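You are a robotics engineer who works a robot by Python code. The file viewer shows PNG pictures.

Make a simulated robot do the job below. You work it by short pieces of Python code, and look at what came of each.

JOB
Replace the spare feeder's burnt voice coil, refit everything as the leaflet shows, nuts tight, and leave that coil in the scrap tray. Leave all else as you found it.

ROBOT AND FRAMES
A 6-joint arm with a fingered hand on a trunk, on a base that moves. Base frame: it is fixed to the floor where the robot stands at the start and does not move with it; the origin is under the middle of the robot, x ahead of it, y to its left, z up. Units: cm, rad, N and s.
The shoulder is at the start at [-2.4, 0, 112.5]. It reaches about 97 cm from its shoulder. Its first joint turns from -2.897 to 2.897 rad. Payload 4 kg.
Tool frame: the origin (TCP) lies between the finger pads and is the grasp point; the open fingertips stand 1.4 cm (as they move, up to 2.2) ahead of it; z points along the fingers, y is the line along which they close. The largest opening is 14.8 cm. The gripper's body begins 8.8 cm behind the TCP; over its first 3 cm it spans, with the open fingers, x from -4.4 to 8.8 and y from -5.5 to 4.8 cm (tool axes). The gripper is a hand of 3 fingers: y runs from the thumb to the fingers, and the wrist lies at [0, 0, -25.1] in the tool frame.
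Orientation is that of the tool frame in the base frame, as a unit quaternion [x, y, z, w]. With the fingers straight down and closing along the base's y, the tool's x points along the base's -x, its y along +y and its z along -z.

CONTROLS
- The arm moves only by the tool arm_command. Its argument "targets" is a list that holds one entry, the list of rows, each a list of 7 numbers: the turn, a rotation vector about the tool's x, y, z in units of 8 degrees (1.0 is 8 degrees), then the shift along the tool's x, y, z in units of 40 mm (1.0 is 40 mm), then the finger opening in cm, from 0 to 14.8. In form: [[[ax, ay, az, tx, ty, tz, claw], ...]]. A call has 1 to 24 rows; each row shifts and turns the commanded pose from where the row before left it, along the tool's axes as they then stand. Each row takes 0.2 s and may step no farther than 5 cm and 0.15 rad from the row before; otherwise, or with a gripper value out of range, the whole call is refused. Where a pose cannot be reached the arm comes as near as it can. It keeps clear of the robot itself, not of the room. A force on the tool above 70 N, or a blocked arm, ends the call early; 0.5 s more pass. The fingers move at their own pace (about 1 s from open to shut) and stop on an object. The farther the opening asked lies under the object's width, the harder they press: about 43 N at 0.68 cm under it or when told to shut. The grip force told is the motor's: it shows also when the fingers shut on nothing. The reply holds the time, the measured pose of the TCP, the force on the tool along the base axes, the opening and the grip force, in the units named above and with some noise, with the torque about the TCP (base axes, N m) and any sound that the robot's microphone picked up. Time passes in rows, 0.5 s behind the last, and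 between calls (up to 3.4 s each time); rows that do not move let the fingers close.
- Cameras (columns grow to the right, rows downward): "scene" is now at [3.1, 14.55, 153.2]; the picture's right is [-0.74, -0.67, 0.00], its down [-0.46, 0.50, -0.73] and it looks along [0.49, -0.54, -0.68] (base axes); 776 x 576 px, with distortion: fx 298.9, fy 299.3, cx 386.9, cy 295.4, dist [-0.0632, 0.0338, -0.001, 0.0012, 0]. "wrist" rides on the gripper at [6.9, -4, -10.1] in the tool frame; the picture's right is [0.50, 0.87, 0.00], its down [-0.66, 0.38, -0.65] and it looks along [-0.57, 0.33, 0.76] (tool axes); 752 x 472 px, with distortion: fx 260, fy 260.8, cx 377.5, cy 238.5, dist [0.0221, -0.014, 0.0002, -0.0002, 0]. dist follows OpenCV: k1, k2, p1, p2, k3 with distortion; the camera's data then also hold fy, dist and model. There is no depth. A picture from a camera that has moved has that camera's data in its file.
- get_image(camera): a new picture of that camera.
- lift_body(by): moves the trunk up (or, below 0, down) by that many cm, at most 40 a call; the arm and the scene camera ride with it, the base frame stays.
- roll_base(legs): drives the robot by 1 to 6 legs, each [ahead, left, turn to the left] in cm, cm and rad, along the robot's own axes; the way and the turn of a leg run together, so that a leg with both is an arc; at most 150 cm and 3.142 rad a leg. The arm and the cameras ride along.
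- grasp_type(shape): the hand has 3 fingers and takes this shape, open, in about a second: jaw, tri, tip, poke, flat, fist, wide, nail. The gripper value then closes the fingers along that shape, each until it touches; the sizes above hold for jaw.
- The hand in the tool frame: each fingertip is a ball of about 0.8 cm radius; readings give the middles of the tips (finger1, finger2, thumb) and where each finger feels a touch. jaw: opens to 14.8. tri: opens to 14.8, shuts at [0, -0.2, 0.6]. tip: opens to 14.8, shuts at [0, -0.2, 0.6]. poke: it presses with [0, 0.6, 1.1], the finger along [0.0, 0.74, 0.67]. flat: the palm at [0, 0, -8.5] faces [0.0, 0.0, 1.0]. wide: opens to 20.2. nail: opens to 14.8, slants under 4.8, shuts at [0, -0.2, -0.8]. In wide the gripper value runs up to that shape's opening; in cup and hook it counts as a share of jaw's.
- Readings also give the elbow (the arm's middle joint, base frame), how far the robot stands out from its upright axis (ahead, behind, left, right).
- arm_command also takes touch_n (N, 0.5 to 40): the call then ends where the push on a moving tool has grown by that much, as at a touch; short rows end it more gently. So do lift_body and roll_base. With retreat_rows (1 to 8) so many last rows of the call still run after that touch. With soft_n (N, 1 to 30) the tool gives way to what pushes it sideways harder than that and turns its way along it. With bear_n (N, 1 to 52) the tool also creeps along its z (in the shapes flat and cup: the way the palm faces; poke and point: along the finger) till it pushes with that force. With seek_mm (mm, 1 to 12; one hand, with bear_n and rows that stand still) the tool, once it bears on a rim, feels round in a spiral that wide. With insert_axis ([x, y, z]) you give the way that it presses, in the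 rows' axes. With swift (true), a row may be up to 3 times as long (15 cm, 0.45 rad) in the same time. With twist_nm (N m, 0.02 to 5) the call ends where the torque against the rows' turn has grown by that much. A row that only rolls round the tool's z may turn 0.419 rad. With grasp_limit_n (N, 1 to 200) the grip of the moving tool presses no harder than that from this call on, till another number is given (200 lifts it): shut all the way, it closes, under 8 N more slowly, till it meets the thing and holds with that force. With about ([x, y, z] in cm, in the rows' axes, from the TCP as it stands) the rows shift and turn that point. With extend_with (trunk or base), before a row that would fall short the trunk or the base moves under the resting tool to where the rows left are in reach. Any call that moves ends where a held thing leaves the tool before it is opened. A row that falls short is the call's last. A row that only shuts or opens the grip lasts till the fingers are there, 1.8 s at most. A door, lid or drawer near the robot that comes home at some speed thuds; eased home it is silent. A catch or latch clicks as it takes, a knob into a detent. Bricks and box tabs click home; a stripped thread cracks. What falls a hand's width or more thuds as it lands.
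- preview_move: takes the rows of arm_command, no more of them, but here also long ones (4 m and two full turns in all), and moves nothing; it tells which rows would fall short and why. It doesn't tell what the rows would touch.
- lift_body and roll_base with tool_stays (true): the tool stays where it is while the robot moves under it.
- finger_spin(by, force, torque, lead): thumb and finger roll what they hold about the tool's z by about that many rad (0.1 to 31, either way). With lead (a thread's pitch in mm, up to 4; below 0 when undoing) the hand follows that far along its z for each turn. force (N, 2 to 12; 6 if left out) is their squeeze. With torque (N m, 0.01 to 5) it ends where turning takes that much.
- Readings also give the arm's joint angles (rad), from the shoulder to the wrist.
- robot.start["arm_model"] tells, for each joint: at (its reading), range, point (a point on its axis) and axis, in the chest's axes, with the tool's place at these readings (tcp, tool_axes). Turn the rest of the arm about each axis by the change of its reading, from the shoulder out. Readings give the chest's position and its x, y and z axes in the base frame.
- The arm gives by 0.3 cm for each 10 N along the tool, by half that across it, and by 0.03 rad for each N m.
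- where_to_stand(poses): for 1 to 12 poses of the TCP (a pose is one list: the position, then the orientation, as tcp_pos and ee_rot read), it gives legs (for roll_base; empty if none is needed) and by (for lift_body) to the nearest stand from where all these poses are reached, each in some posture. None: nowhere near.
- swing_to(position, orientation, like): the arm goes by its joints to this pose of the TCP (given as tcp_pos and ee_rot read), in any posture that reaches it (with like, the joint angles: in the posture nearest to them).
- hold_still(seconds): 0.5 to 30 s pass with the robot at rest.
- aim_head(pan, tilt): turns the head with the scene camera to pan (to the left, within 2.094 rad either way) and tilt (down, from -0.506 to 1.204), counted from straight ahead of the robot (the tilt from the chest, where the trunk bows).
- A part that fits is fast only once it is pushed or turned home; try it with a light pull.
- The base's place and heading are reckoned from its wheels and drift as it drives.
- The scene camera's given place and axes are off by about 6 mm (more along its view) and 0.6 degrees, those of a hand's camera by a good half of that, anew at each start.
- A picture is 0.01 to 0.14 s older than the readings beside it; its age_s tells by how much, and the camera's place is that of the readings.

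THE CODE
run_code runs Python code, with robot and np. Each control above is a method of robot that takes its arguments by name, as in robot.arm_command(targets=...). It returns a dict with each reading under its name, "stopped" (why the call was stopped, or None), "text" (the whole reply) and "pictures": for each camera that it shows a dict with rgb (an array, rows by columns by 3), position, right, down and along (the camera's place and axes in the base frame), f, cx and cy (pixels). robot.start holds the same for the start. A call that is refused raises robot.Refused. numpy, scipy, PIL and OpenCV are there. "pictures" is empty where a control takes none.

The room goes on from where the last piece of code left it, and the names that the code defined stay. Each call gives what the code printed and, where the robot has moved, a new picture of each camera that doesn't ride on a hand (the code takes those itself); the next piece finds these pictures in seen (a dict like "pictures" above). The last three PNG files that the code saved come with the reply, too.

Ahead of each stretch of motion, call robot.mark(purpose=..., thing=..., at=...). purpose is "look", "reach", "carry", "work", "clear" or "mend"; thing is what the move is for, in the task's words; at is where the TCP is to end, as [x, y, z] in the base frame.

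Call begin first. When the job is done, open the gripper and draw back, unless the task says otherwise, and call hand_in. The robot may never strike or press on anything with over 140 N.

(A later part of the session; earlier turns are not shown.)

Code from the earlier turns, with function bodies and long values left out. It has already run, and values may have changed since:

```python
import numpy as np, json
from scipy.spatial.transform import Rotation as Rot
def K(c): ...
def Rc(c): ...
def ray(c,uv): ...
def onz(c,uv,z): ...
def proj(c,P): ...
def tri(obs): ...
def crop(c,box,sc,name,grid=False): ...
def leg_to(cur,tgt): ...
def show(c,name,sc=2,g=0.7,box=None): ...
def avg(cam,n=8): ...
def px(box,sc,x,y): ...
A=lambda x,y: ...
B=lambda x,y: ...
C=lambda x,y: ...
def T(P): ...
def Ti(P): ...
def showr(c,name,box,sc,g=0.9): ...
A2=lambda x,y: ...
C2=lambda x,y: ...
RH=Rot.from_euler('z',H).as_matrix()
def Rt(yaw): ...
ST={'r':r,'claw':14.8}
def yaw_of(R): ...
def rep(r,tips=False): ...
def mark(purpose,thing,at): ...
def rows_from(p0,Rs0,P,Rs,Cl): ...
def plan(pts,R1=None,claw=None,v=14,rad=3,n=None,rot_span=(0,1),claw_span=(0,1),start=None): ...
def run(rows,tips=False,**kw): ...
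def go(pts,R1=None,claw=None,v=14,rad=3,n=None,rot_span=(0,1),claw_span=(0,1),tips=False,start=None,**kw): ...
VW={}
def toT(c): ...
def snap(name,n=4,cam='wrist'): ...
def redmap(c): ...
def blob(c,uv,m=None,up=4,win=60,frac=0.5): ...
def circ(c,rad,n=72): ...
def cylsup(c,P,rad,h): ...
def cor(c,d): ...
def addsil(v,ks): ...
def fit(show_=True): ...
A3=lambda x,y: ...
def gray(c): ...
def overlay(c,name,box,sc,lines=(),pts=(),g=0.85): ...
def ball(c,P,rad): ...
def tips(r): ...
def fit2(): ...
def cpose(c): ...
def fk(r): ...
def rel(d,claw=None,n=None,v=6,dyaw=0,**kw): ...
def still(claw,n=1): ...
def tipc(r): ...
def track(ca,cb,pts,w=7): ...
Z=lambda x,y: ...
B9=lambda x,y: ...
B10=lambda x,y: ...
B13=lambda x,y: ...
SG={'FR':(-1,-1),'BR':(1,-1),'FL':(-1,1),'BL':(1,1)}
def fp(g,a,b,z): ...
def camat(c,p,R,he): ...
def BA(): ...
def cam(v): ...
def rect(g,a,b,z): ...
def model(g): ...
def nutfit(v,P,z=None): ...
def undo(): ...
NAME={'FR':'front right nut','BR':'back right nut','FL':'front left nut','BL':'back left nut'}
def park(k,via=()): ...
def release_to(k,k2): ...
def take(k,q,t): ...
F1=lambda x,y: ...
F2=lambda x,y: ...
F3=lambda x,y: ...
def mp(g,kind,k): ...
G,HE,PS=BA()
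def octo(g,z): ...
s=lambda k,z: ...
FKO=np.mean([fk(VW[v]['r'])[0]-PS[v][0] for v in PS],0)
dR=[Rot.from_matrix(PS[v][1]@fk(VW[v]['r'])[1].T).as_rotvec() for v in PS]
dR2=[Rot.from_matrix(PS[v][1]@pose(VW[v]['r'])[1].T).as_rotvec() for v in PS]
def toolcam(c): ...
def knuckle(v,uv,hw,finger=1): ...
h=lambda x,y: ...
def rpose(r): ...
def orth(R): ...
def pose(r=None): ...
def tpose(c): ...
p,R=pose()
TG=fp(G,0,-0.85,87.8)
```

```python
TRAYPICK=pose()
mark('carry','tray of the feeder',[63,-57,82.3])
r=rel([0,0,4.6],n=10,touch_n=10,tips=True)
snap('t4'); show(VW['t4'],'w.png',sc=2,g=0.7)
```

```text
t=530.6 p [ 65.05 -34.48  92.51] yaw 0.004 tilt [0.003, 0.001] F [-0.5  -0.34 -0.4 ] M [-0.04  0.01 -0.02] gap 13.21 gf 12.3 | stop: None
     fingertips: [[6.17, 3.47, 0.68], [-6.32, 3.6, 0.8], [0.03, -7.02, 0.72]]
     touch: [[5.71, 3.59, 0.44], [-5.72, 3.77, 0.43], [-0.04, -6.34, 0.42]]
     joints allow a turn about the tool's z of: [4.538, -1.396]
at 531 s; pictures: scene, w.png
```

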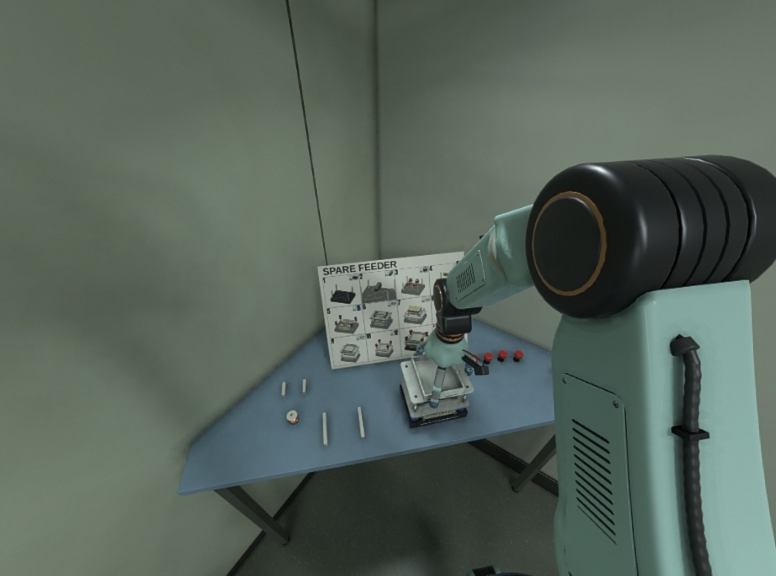

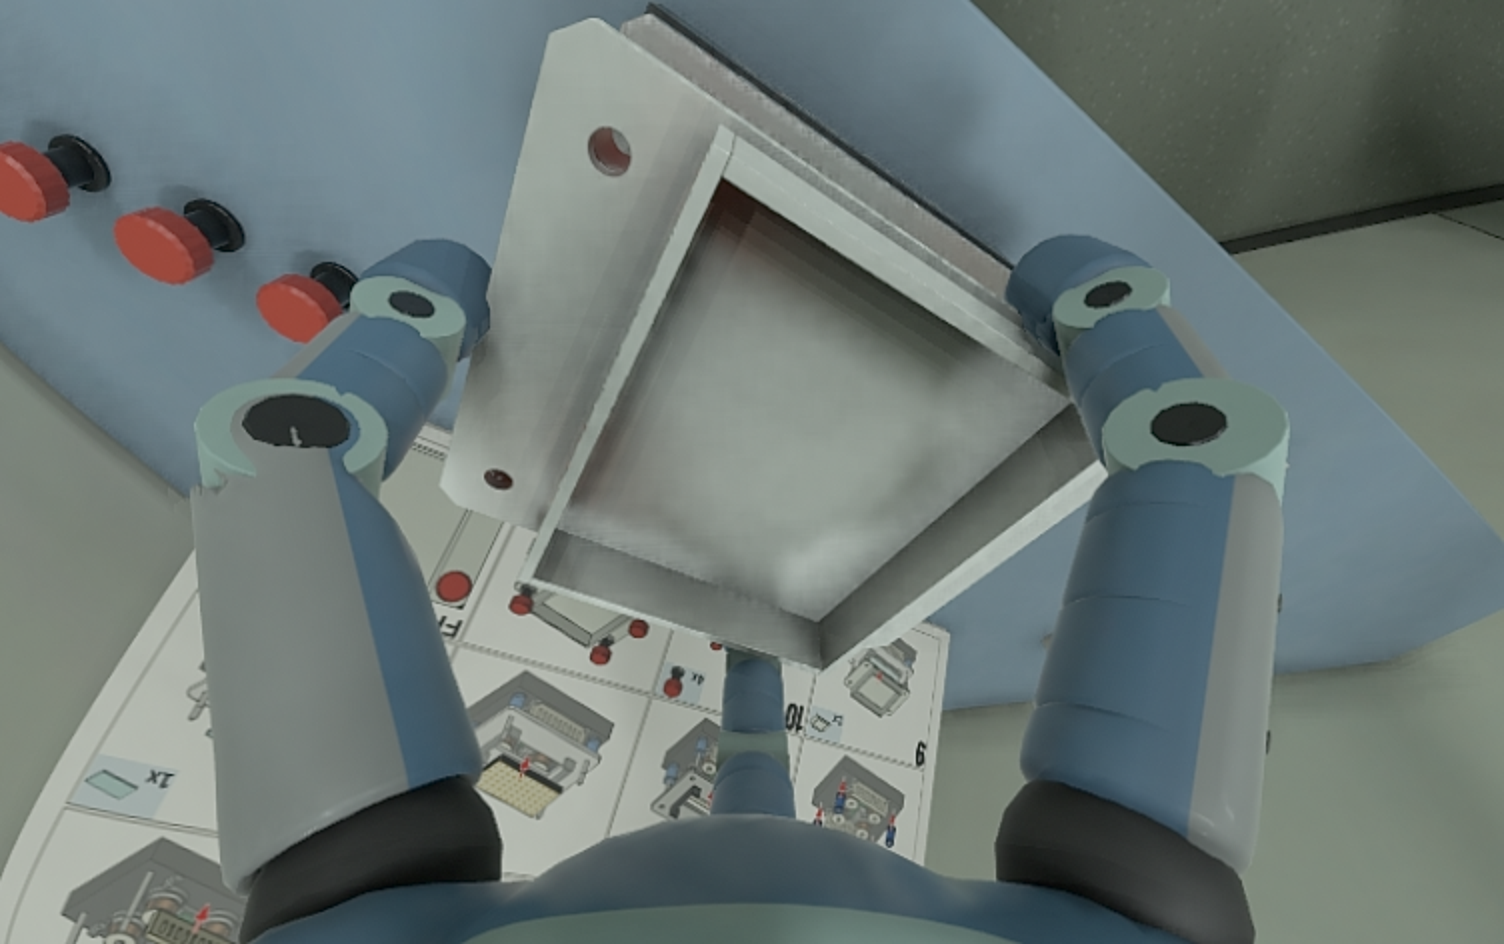

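```python
c=cam('t4'); print('edge',onz(c,h(970,0),80.1),onz(c,h(1400,430),80.1))
go([[63.2,-56.5,93.5],[63.2,-56.5,83.1]],G['yaw'],v=13,rad=4,tips=True)
snap('t5')
if not ST['r']['stopped']: r=rel([0,0,-1.4],n=7,touch_n=2.5,tips=True)
snap('t6'); show(VW['t6'],'w.png',sc=2,g=0.7)
```

```text
edge [ 54.35 -32.75  80.1 ] [55.02 -0.77 80.1 ]
t=533.5 p [ 63.31 -56.51  83.07] yaw 0.004 tilt [-0.002, 0.0] F [ 0.54  0.03 -1.4 ] M [-0.01 -0.   -0.02] gap 13.27 gf 12.3 | stop: None
     fingertips: [[6.16, 3.56, 0.69], [-6.25, 3.8, 0.75], [0.03, -7.0, 0.81]]
     touch: [[5.77, 3.58, 0.4], [-5.64, 3.6, 0.4], [-0.02, -6.44, 0.39]]
     joints allow a turn about the tool's z of: [5.061, -0.698]
t=535.4 p [ 63.3  -56.51  82.13] yaw 0.004 tilt [0.002, -0.002] F [-0.71  0.11 -0.3 ] M [-0.07 -0.06 -0.04] gap 13.24 gf 11.6 | stop: stopped in row 7: the force on the tool changed by as much as was asked; the commanded pose now lies on the row's line, as far along as the tool got
     fingertips: [[6.16, 3.56, 0.69], [-6.25, 3.8, 0.75], [0.03, -7.0, 0.81]]
     touch: [[5.74, 3.58, 0.43], [-5.69, 3.74, 0.38], [-0.03, -6.44, 0.28]]
     joints allow a turn about the tool's z of: [5.061, -0.698]
     stopped in row 7: the force on the tool changed by as much as was asked; the commanded pose now lies on the row's line, as far along as the tool got
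at 535 s; pictures: scene, w.png
```

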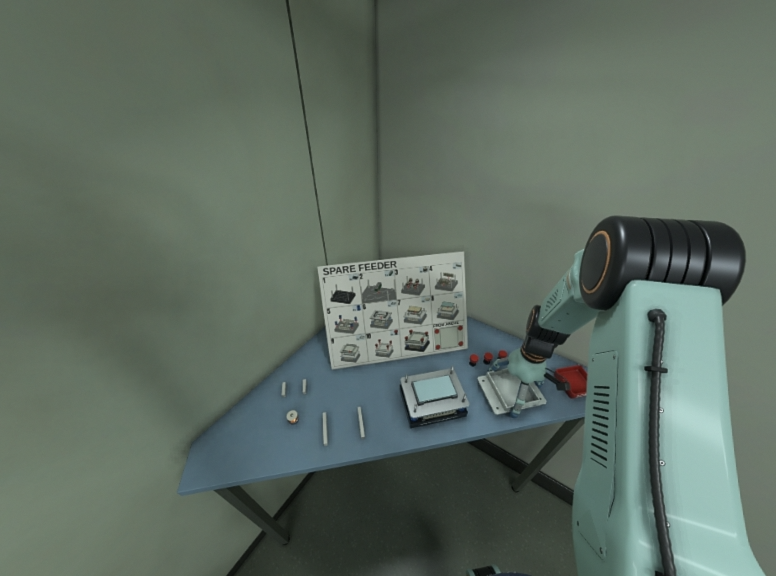

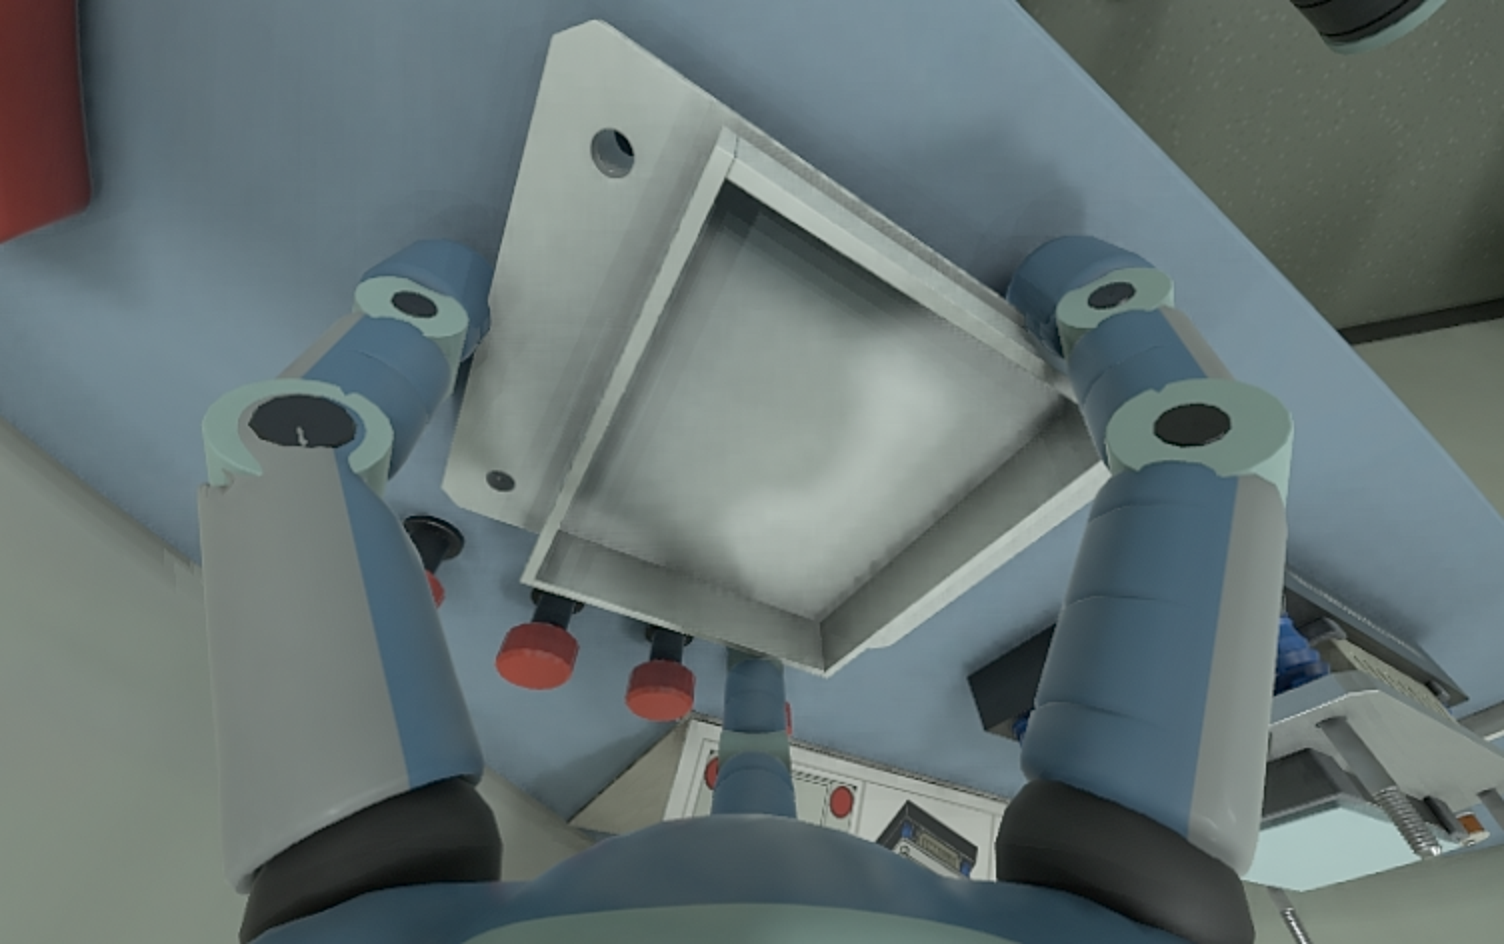

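```python
TRAYPARK=pose(); p=TRAYPARK[0]
mark('clear','tray of the feeder',[p[0],p[1],88])
run(still(14.8,1),tips=True); snap('t7')
PG=fp(G,0,-0.8,85.95); mark('reach','platform with light and pane',PG)
go([[p[0],p[1],94],[PG[0],PG[1],94.5],[PG[0],PG[1],91.0]],G['yaw'],14.8,v=15,rad=4.5)
snap('p1'); overlay(cam('p1'),'w.png',(0,0,752,472),2,[])
overlay(cam('p1'),'a.png',(230,0,560,300),4.5,[octo(G,G['zp'])]+[circ(mp(G,'s',k),.3) for k in SG])
show(VW['t7'],'b.png',sc=7,g=0.7,box=(600,290,752,472))
```

```text
t=536.4 p [ 63.24 -56.56  82.15] yaw 0.004 tilt [-0.001, -0.0] F [ 0.26 -0.32 -0.4 ] M [-0.04 -0.02  0.03] gap 14.7 gf 0.0 | stop: None
     mean force: [0.01, 0.12, -0.21]
     fingertips: [[6.92, 4.04, 0.54], [-6.99, 4.02, 0.69], [0.04, -8.05, 0.55]]
     joints allow a turn about the tool's z of: [5.061, -0.698]
t=539.5 p [ 65.02 -34.4   90.89] yaw 0.005 tilt [-0.001, -0.0] F [-0.8  0.3  0. ] M [-0.02  0.04  0.  ] gap 14.73 gf 0.1 | stop: None
     joints allow a turn about the tool's z of: [4.538, -1.396]
at 539 s; pictures: scene, w.png, a.png, b.png
```

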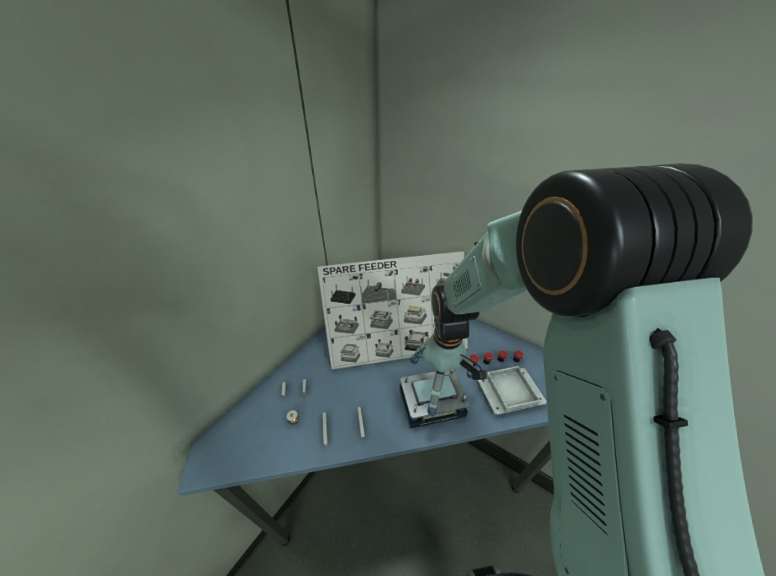

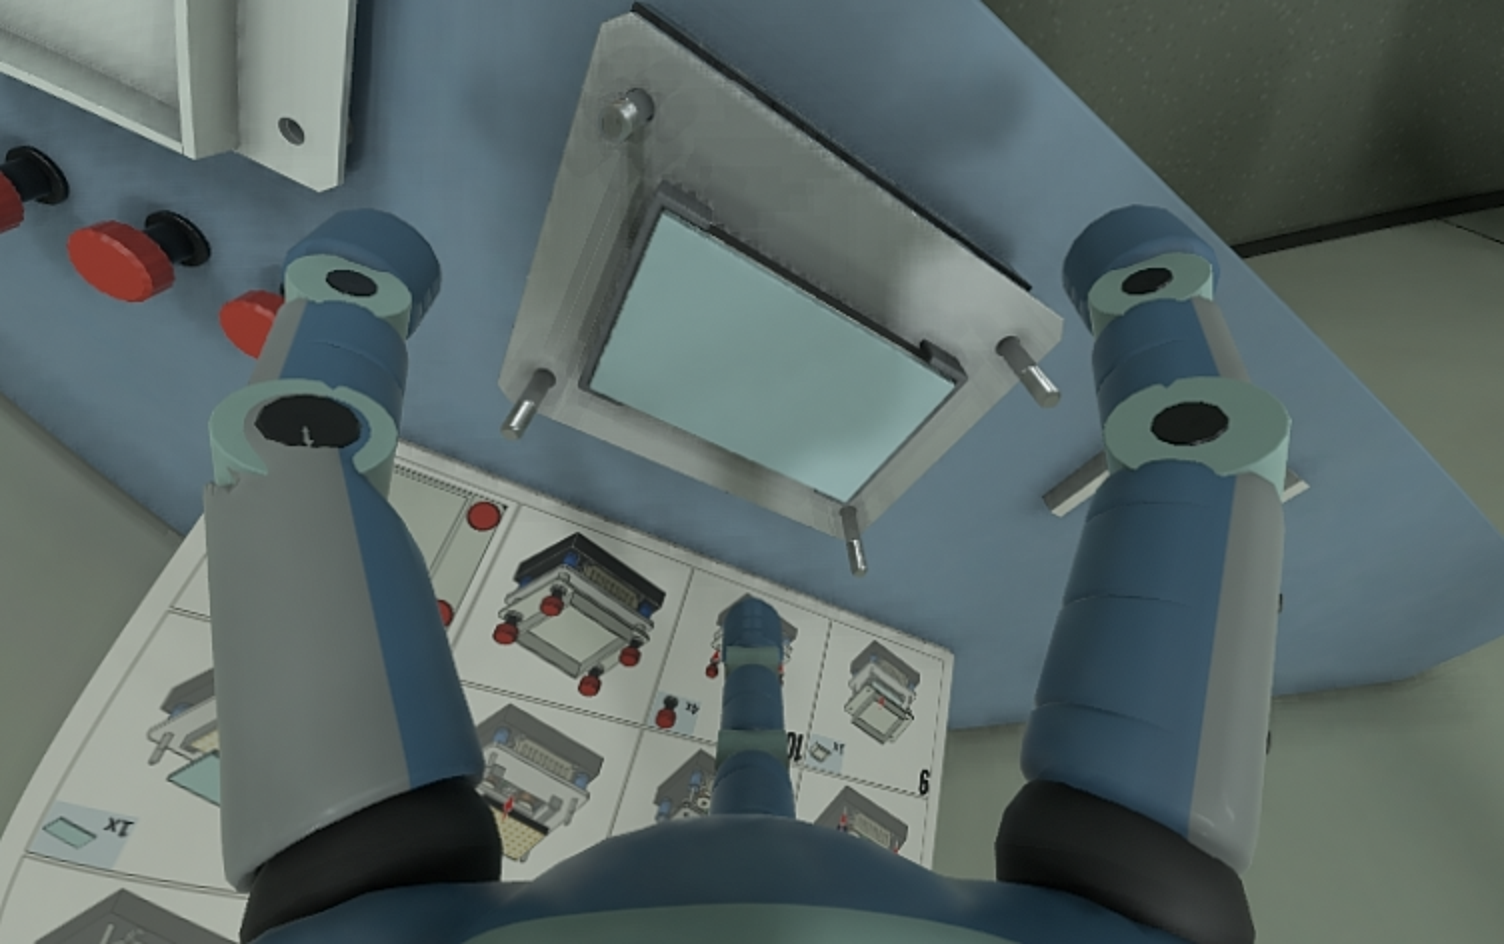

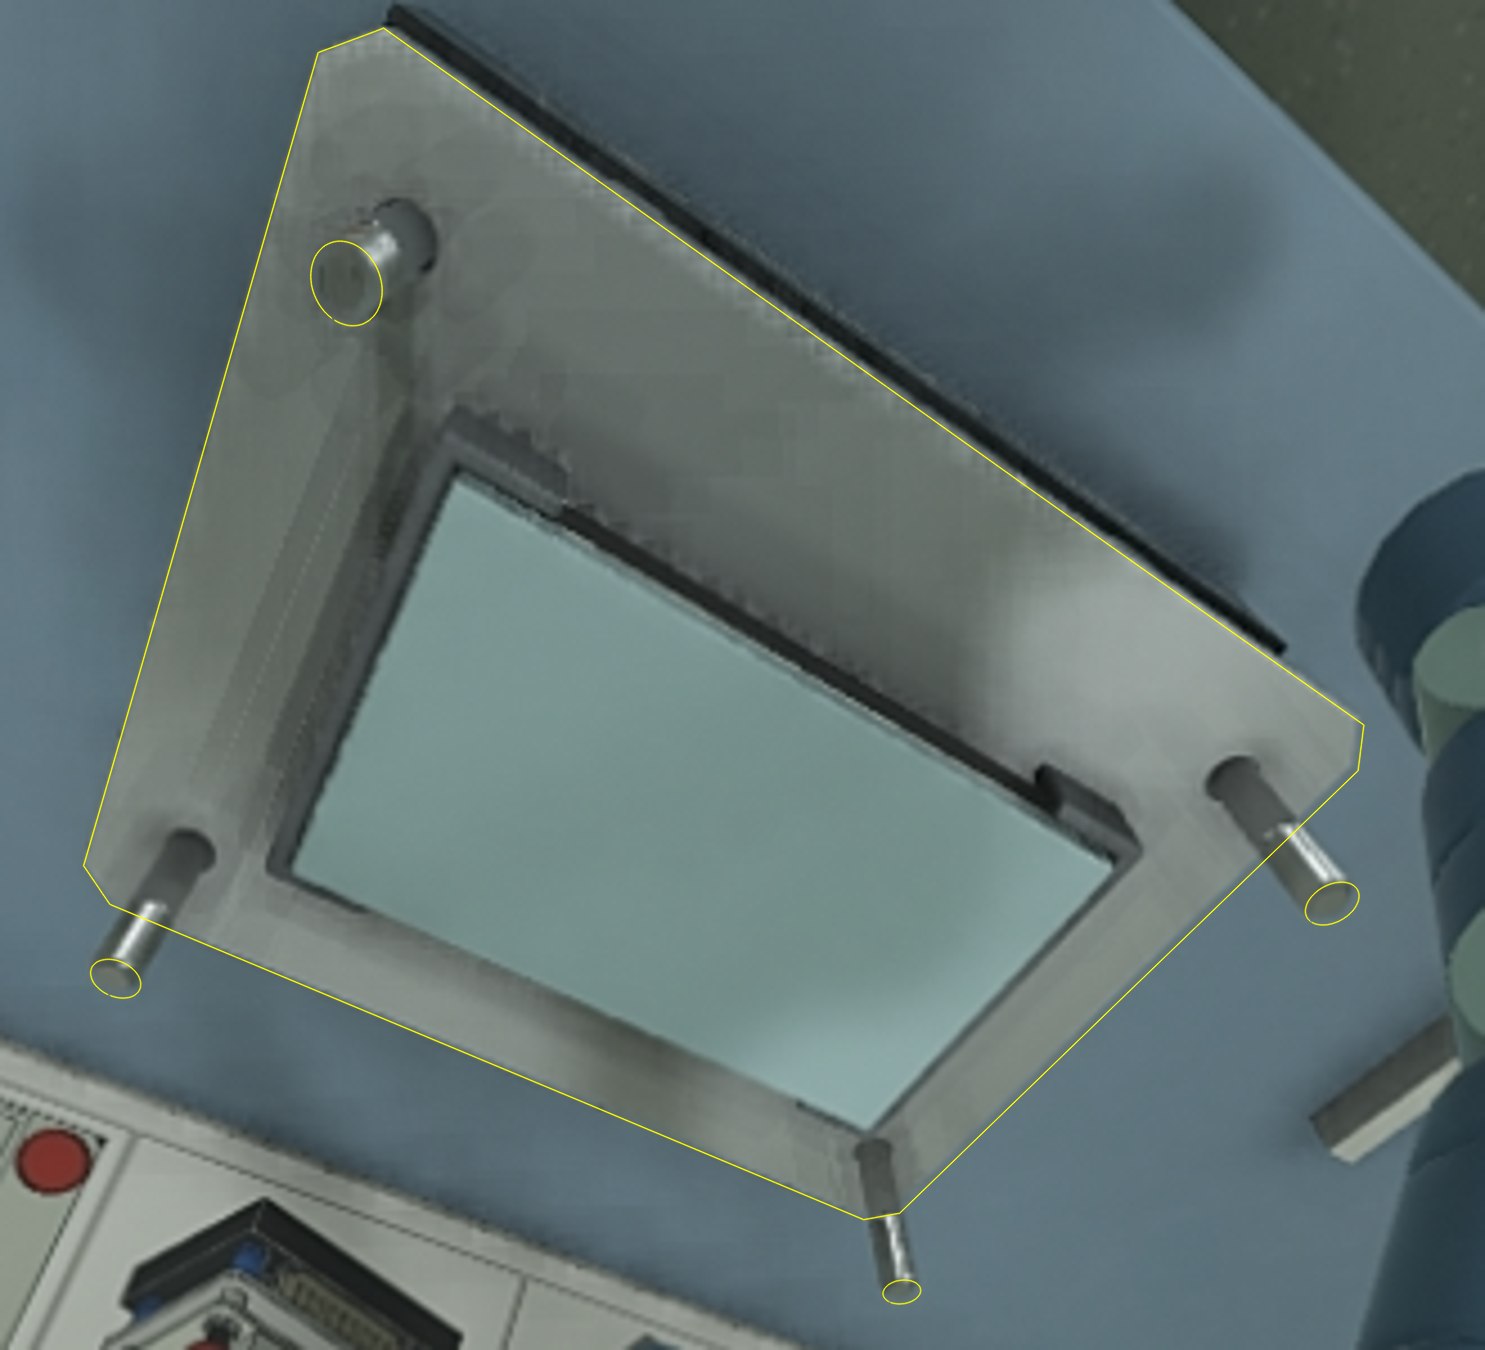

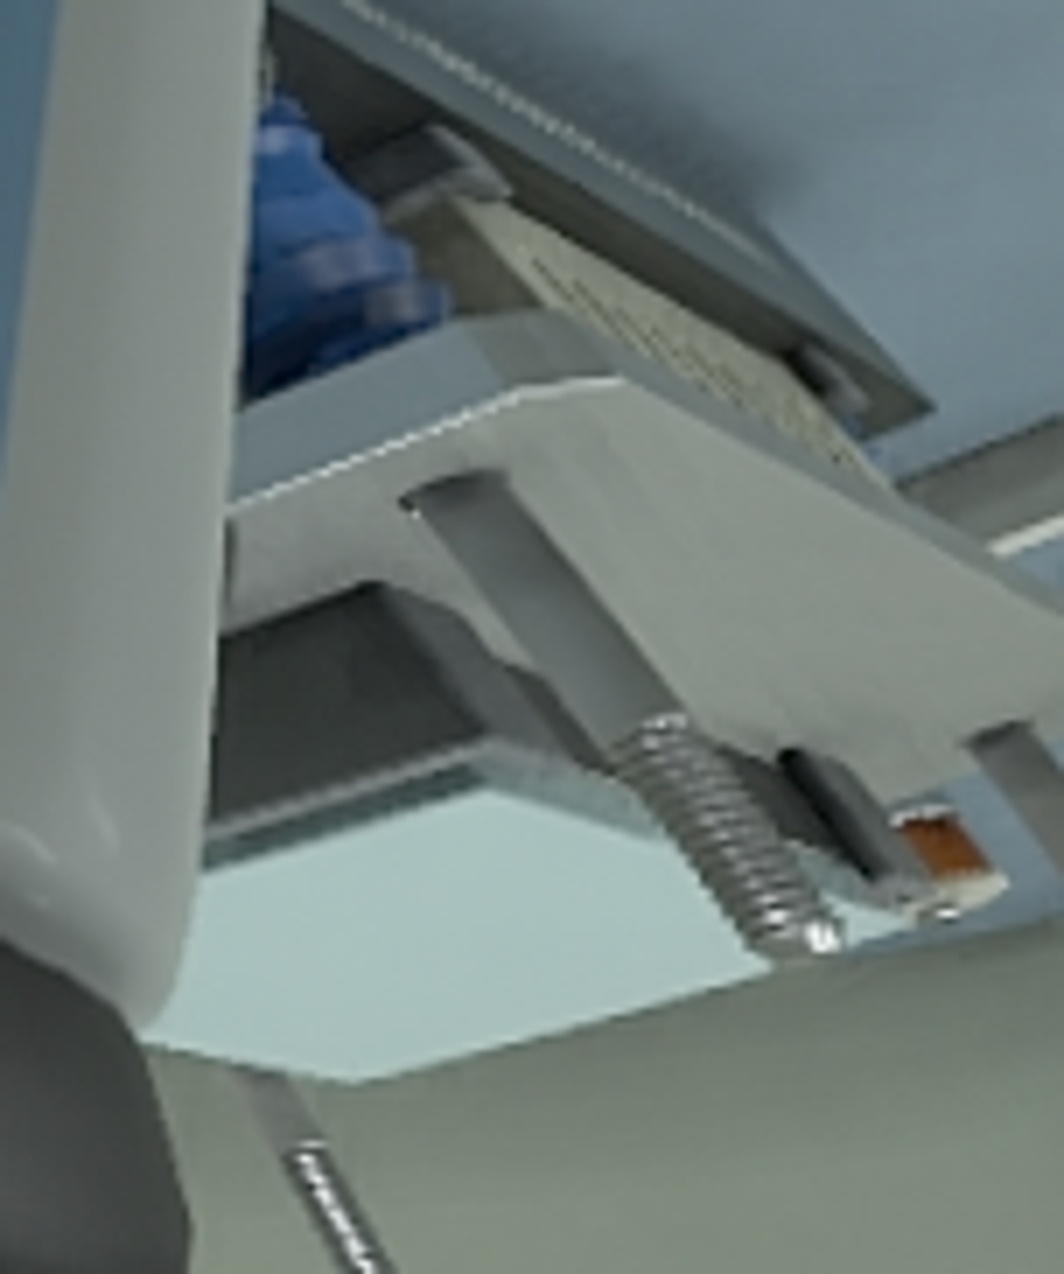

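```python
show(VW['over_BL'],'a.png',sc=7,g=0.8,box=(485,90,655,280))
show(VW['w13'],'b.png',sc=9,g=0.8,box=(570,180,720,310))
show(VW['off_FL'],'c.png',sc=9,g=0.8,box=(260,235,380,355))
```

```text
at 539 s; pictures: a.png, b.png, c.png
```

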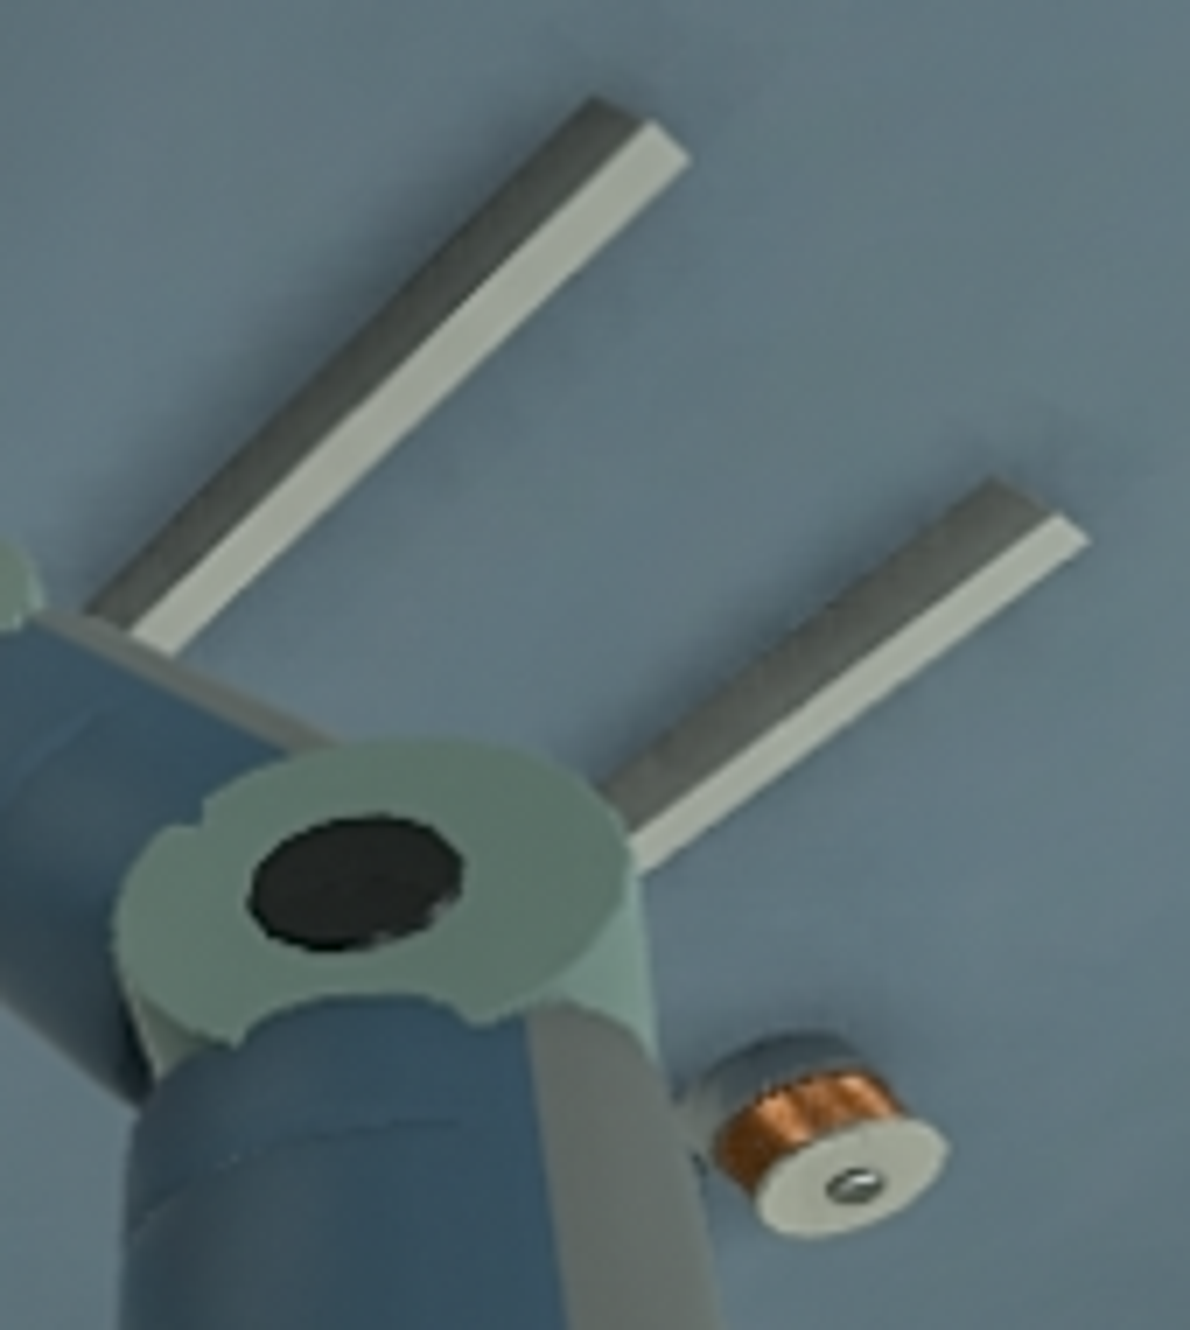

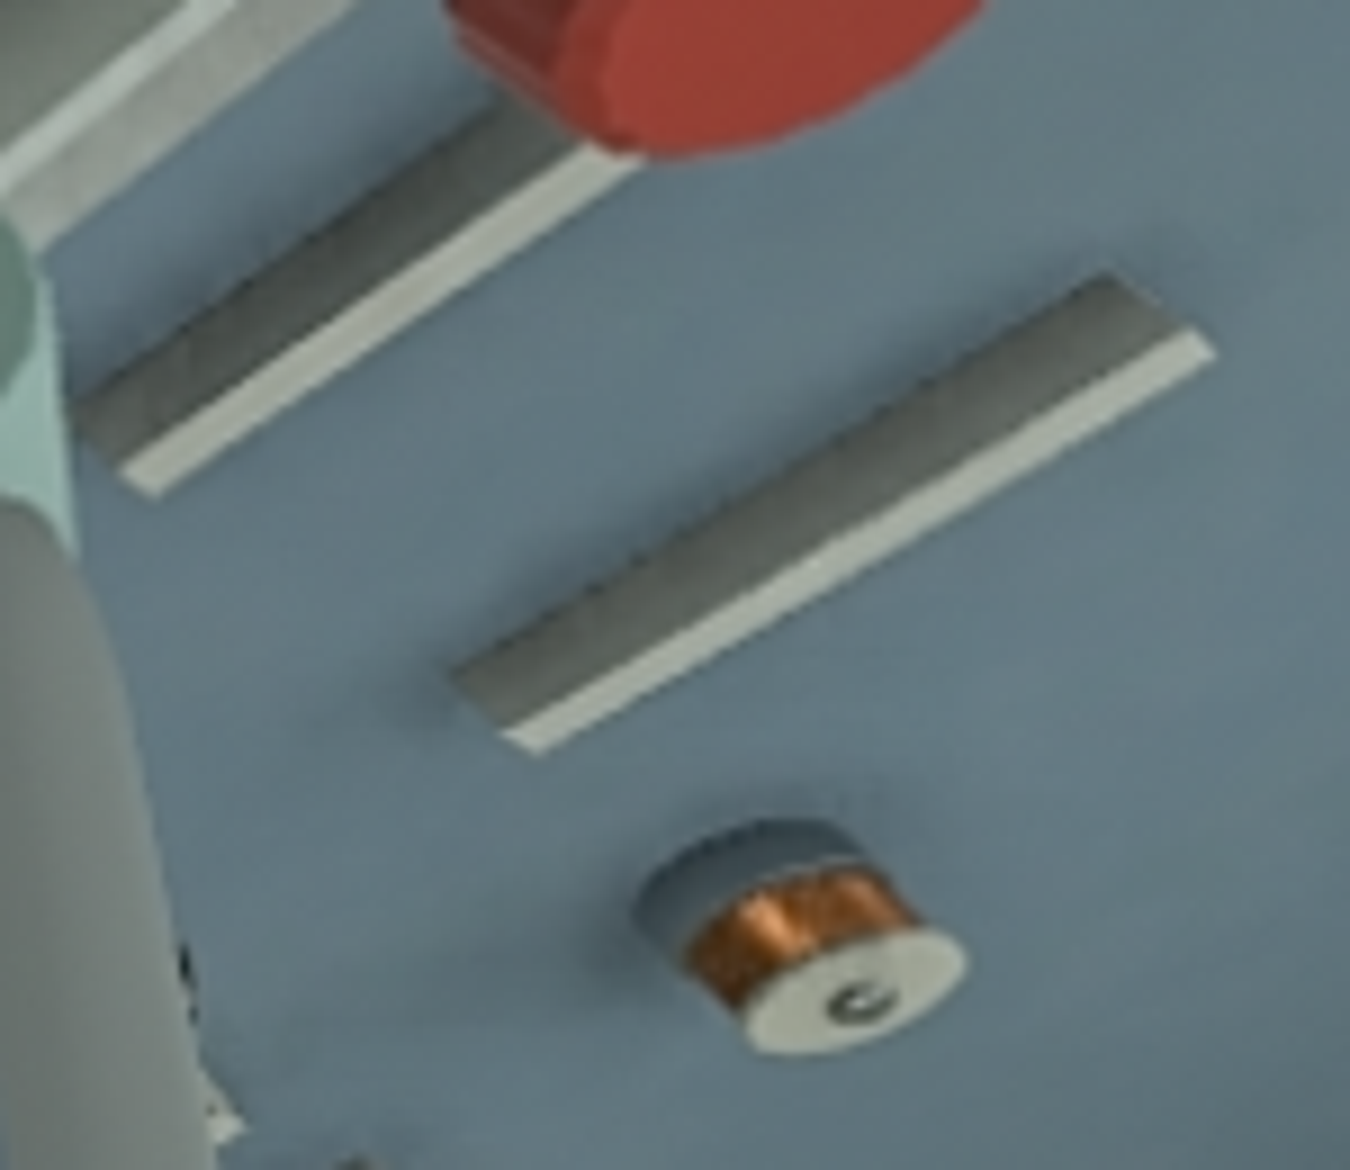

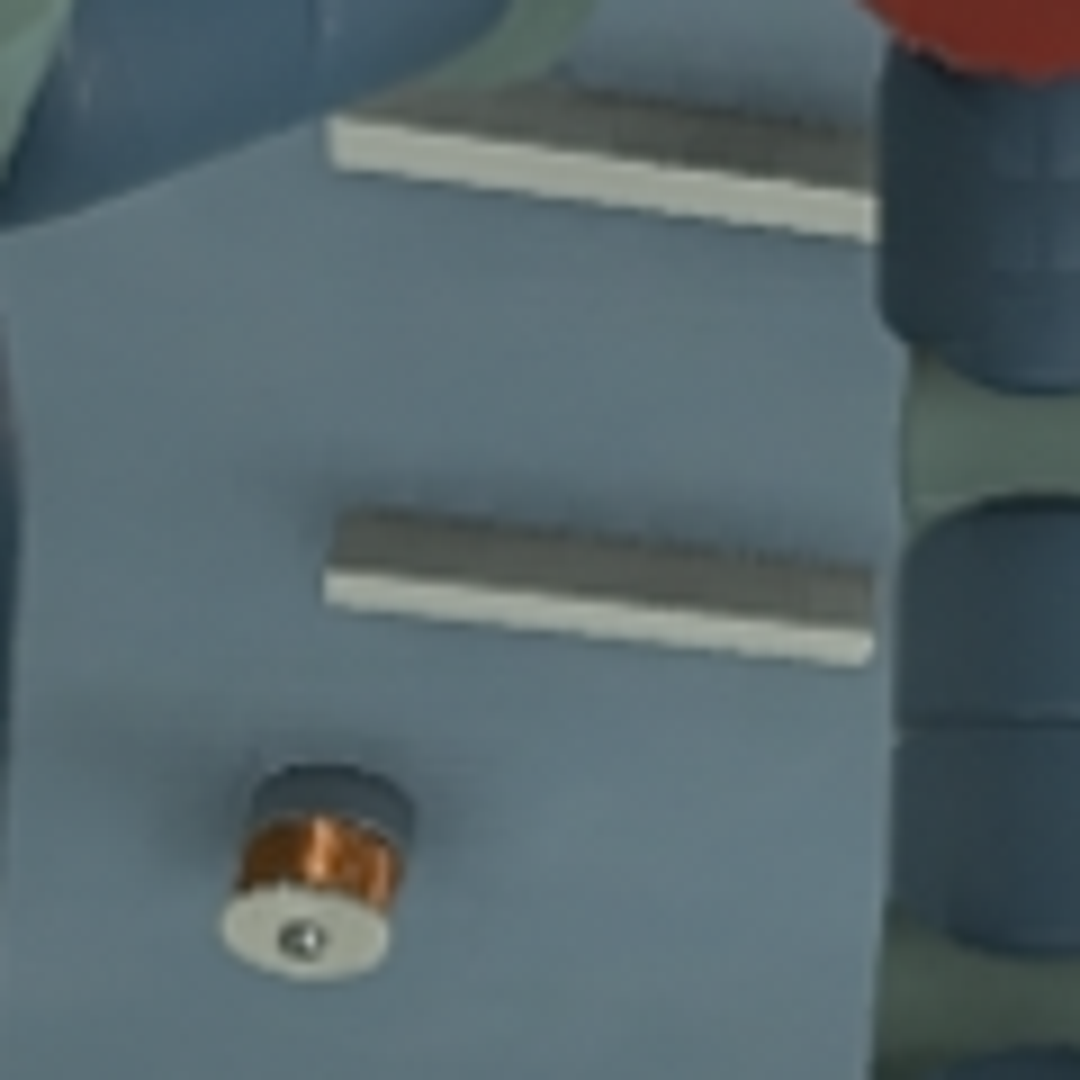

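```python
Q1=lambda x,y:px((485,90),7,x,y); Q2=lambda x,y:px((570,180),9,x,y); Q3=lambda x,y:px((260,235),9,x,y)
c1,c2,c3=cam('over_BL'),cam('w13'),cam('off_FL')
print('bar2 front far',tri([(c1,Q1(1092,540)),(c2,Q2(1220,353))]))
print('bar2 front bottom',tri([(c1,Q1(997,476)),(c2,Q2(1108,270))]))
print('bar2 back far',tri([(c3,Q3(323,604)),(c2,Q2(537,757))]))
print('bar1 back far',tri([(c3,Q3(331,166)),(c2,Q2(155,499))]))
print('bar1 front',onz(c1,Q1(692,158),81.6),onz(c1,Q1(652,119),81.6))
print('coil top',tri([(c1,Q1(852,1177)),(c2,Q2(857,990)),(c3,Q3(306,932))]))
print('coil dia',np.linalg.norm(onz(c3,Q3(222,922),82.7)-onz(c3,Q3(391,942),82.7)))
go([[PG[0],PG[1],85.9]],G['yaw'],14.8,n=8,touch_n=4)
if not ST['r']['stopped']:
    snap('p2')
    run([[0,0,0,0,0,0,c] for c in (14.2,13.6,13.1,12.6,12.3,12.3)],tips=True,grasp_limit_n=14)
    snap('p3'); overlay(cam('p3'),'w.png',(0,0,752,472),2,[octo(G,G['zp'])]+[circ(mp(G,'s',k),.3) for k in SG])
```

```text
bar2 front far (array([59.28, -4.81, 81.07]), [array([ 0.1, -0.1]), array([-0.1,  0.1])])
bar2 front bottom (array([59.28, -5.51, 79.85]), [array([ 0.2, -0.1]), array([-0.2,  0.1])])
bar2 back far (array([67.28, -5.75, 81.6 ]), [array([ 0.5, -0.2]), array([-0.3,  0.5])])
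bar1 back far (array([ 67.16, -14.21,  81.31]), [array([ 0.4, -0.1]), array([-0.2,  0.3])])
bar1 front [ 59.22 -14.29  81.6 ] [ 59.2  -15.05  81.6 ]
coil top (array([67.45,  2.25, 82.3 ]), [array([-0.3, -0. ]), array([-0.5,  0.4]), array([0.7, 0.1])])
coil dia 2.6157237270046214
t=542.0 p [ 64.92 -34.39  85.92] yaw 0.005 tilt [-0.001, 0.0] F [ 0.67 -0.02 -0.5 ] M [ 0.02 -0.02 -0.02] gap 14.73 gf 0.0 | stop: None
     joints allow a turn about the tool's z of: [4.538, -1.396]
t=543.7 p [ 65.02 -34.5   85.94] yaw 0.005 tilt [0.0, -0.002] F [ 0.25 -1.98  3.  ] M [-0.08  0.02 -0.06] gap 13.3 gf 14.1 | stop: None
     mean force: [0.2, -0.75, 0.92]
     fingertips: [[6.18, 3.46, 0.8], [-6.33, 3.36, 0.74], [-0.01, -7.13, 0.84]]
     touch: [[5.75, 3.34, 0.59], [-5.71, 3.5, 0.55], [0.0, -6.58, 0.54]]
     joints allow a turn about the tool's z of: [4.538, -1.396]
at 544 s; pictures: scene, w.png
```

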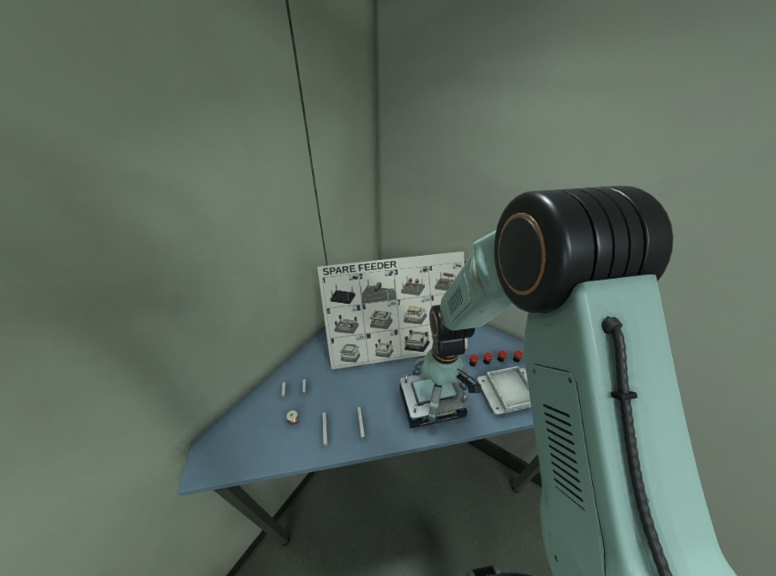

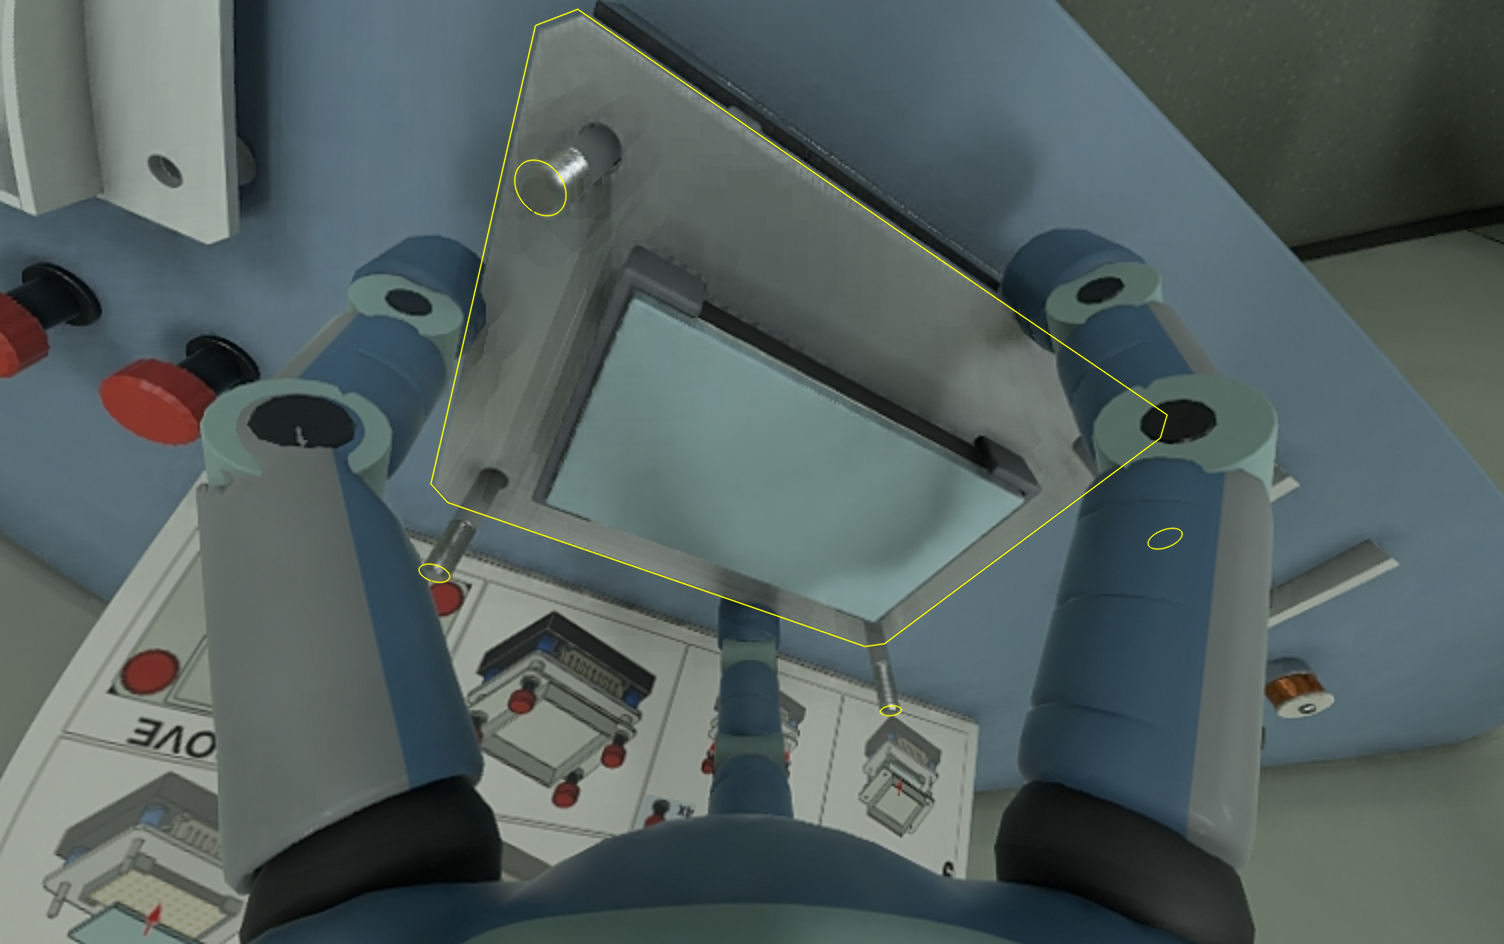

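```python
PLATPICK=pose()
mark('carry','platform with light and pane',[63.25,-11.5,81.9])
r=rel([0,0,4.9],n=11,touch_n=12,tips=True)
snap('p4'); show(VW['p4'],'w.png',sc=2,g=0.7)
show(seen['scene'] if False else toT(avg('scene',4)),'s.png',sc=10,g=0.7,box=(385,345,490,440))
```

```text
t=546.6 p [ 64.98 -34.37  90.77] yaw 0.005 tilt [-0.0, -0.001] F [-0.31 -0.03 -3.3 ] M [-0.04  0.01  0.01] gap 13.27 gf 13.8 | stop: None
     fingertips: [[6.2, 3.58, 0.8], [-6.23, 3.76, 0.68], [0.02, -6.93, 0.91]]
     touch: [[5.68, 3.57, 0.66], [-5.71, 3.69, 0.68], [-0.07, -6.28, 0.64]]
     joints allow a turn about the tool's z of: [4.538, -1.396]
at 547 s; pictures: scene, w.png, s.png
```

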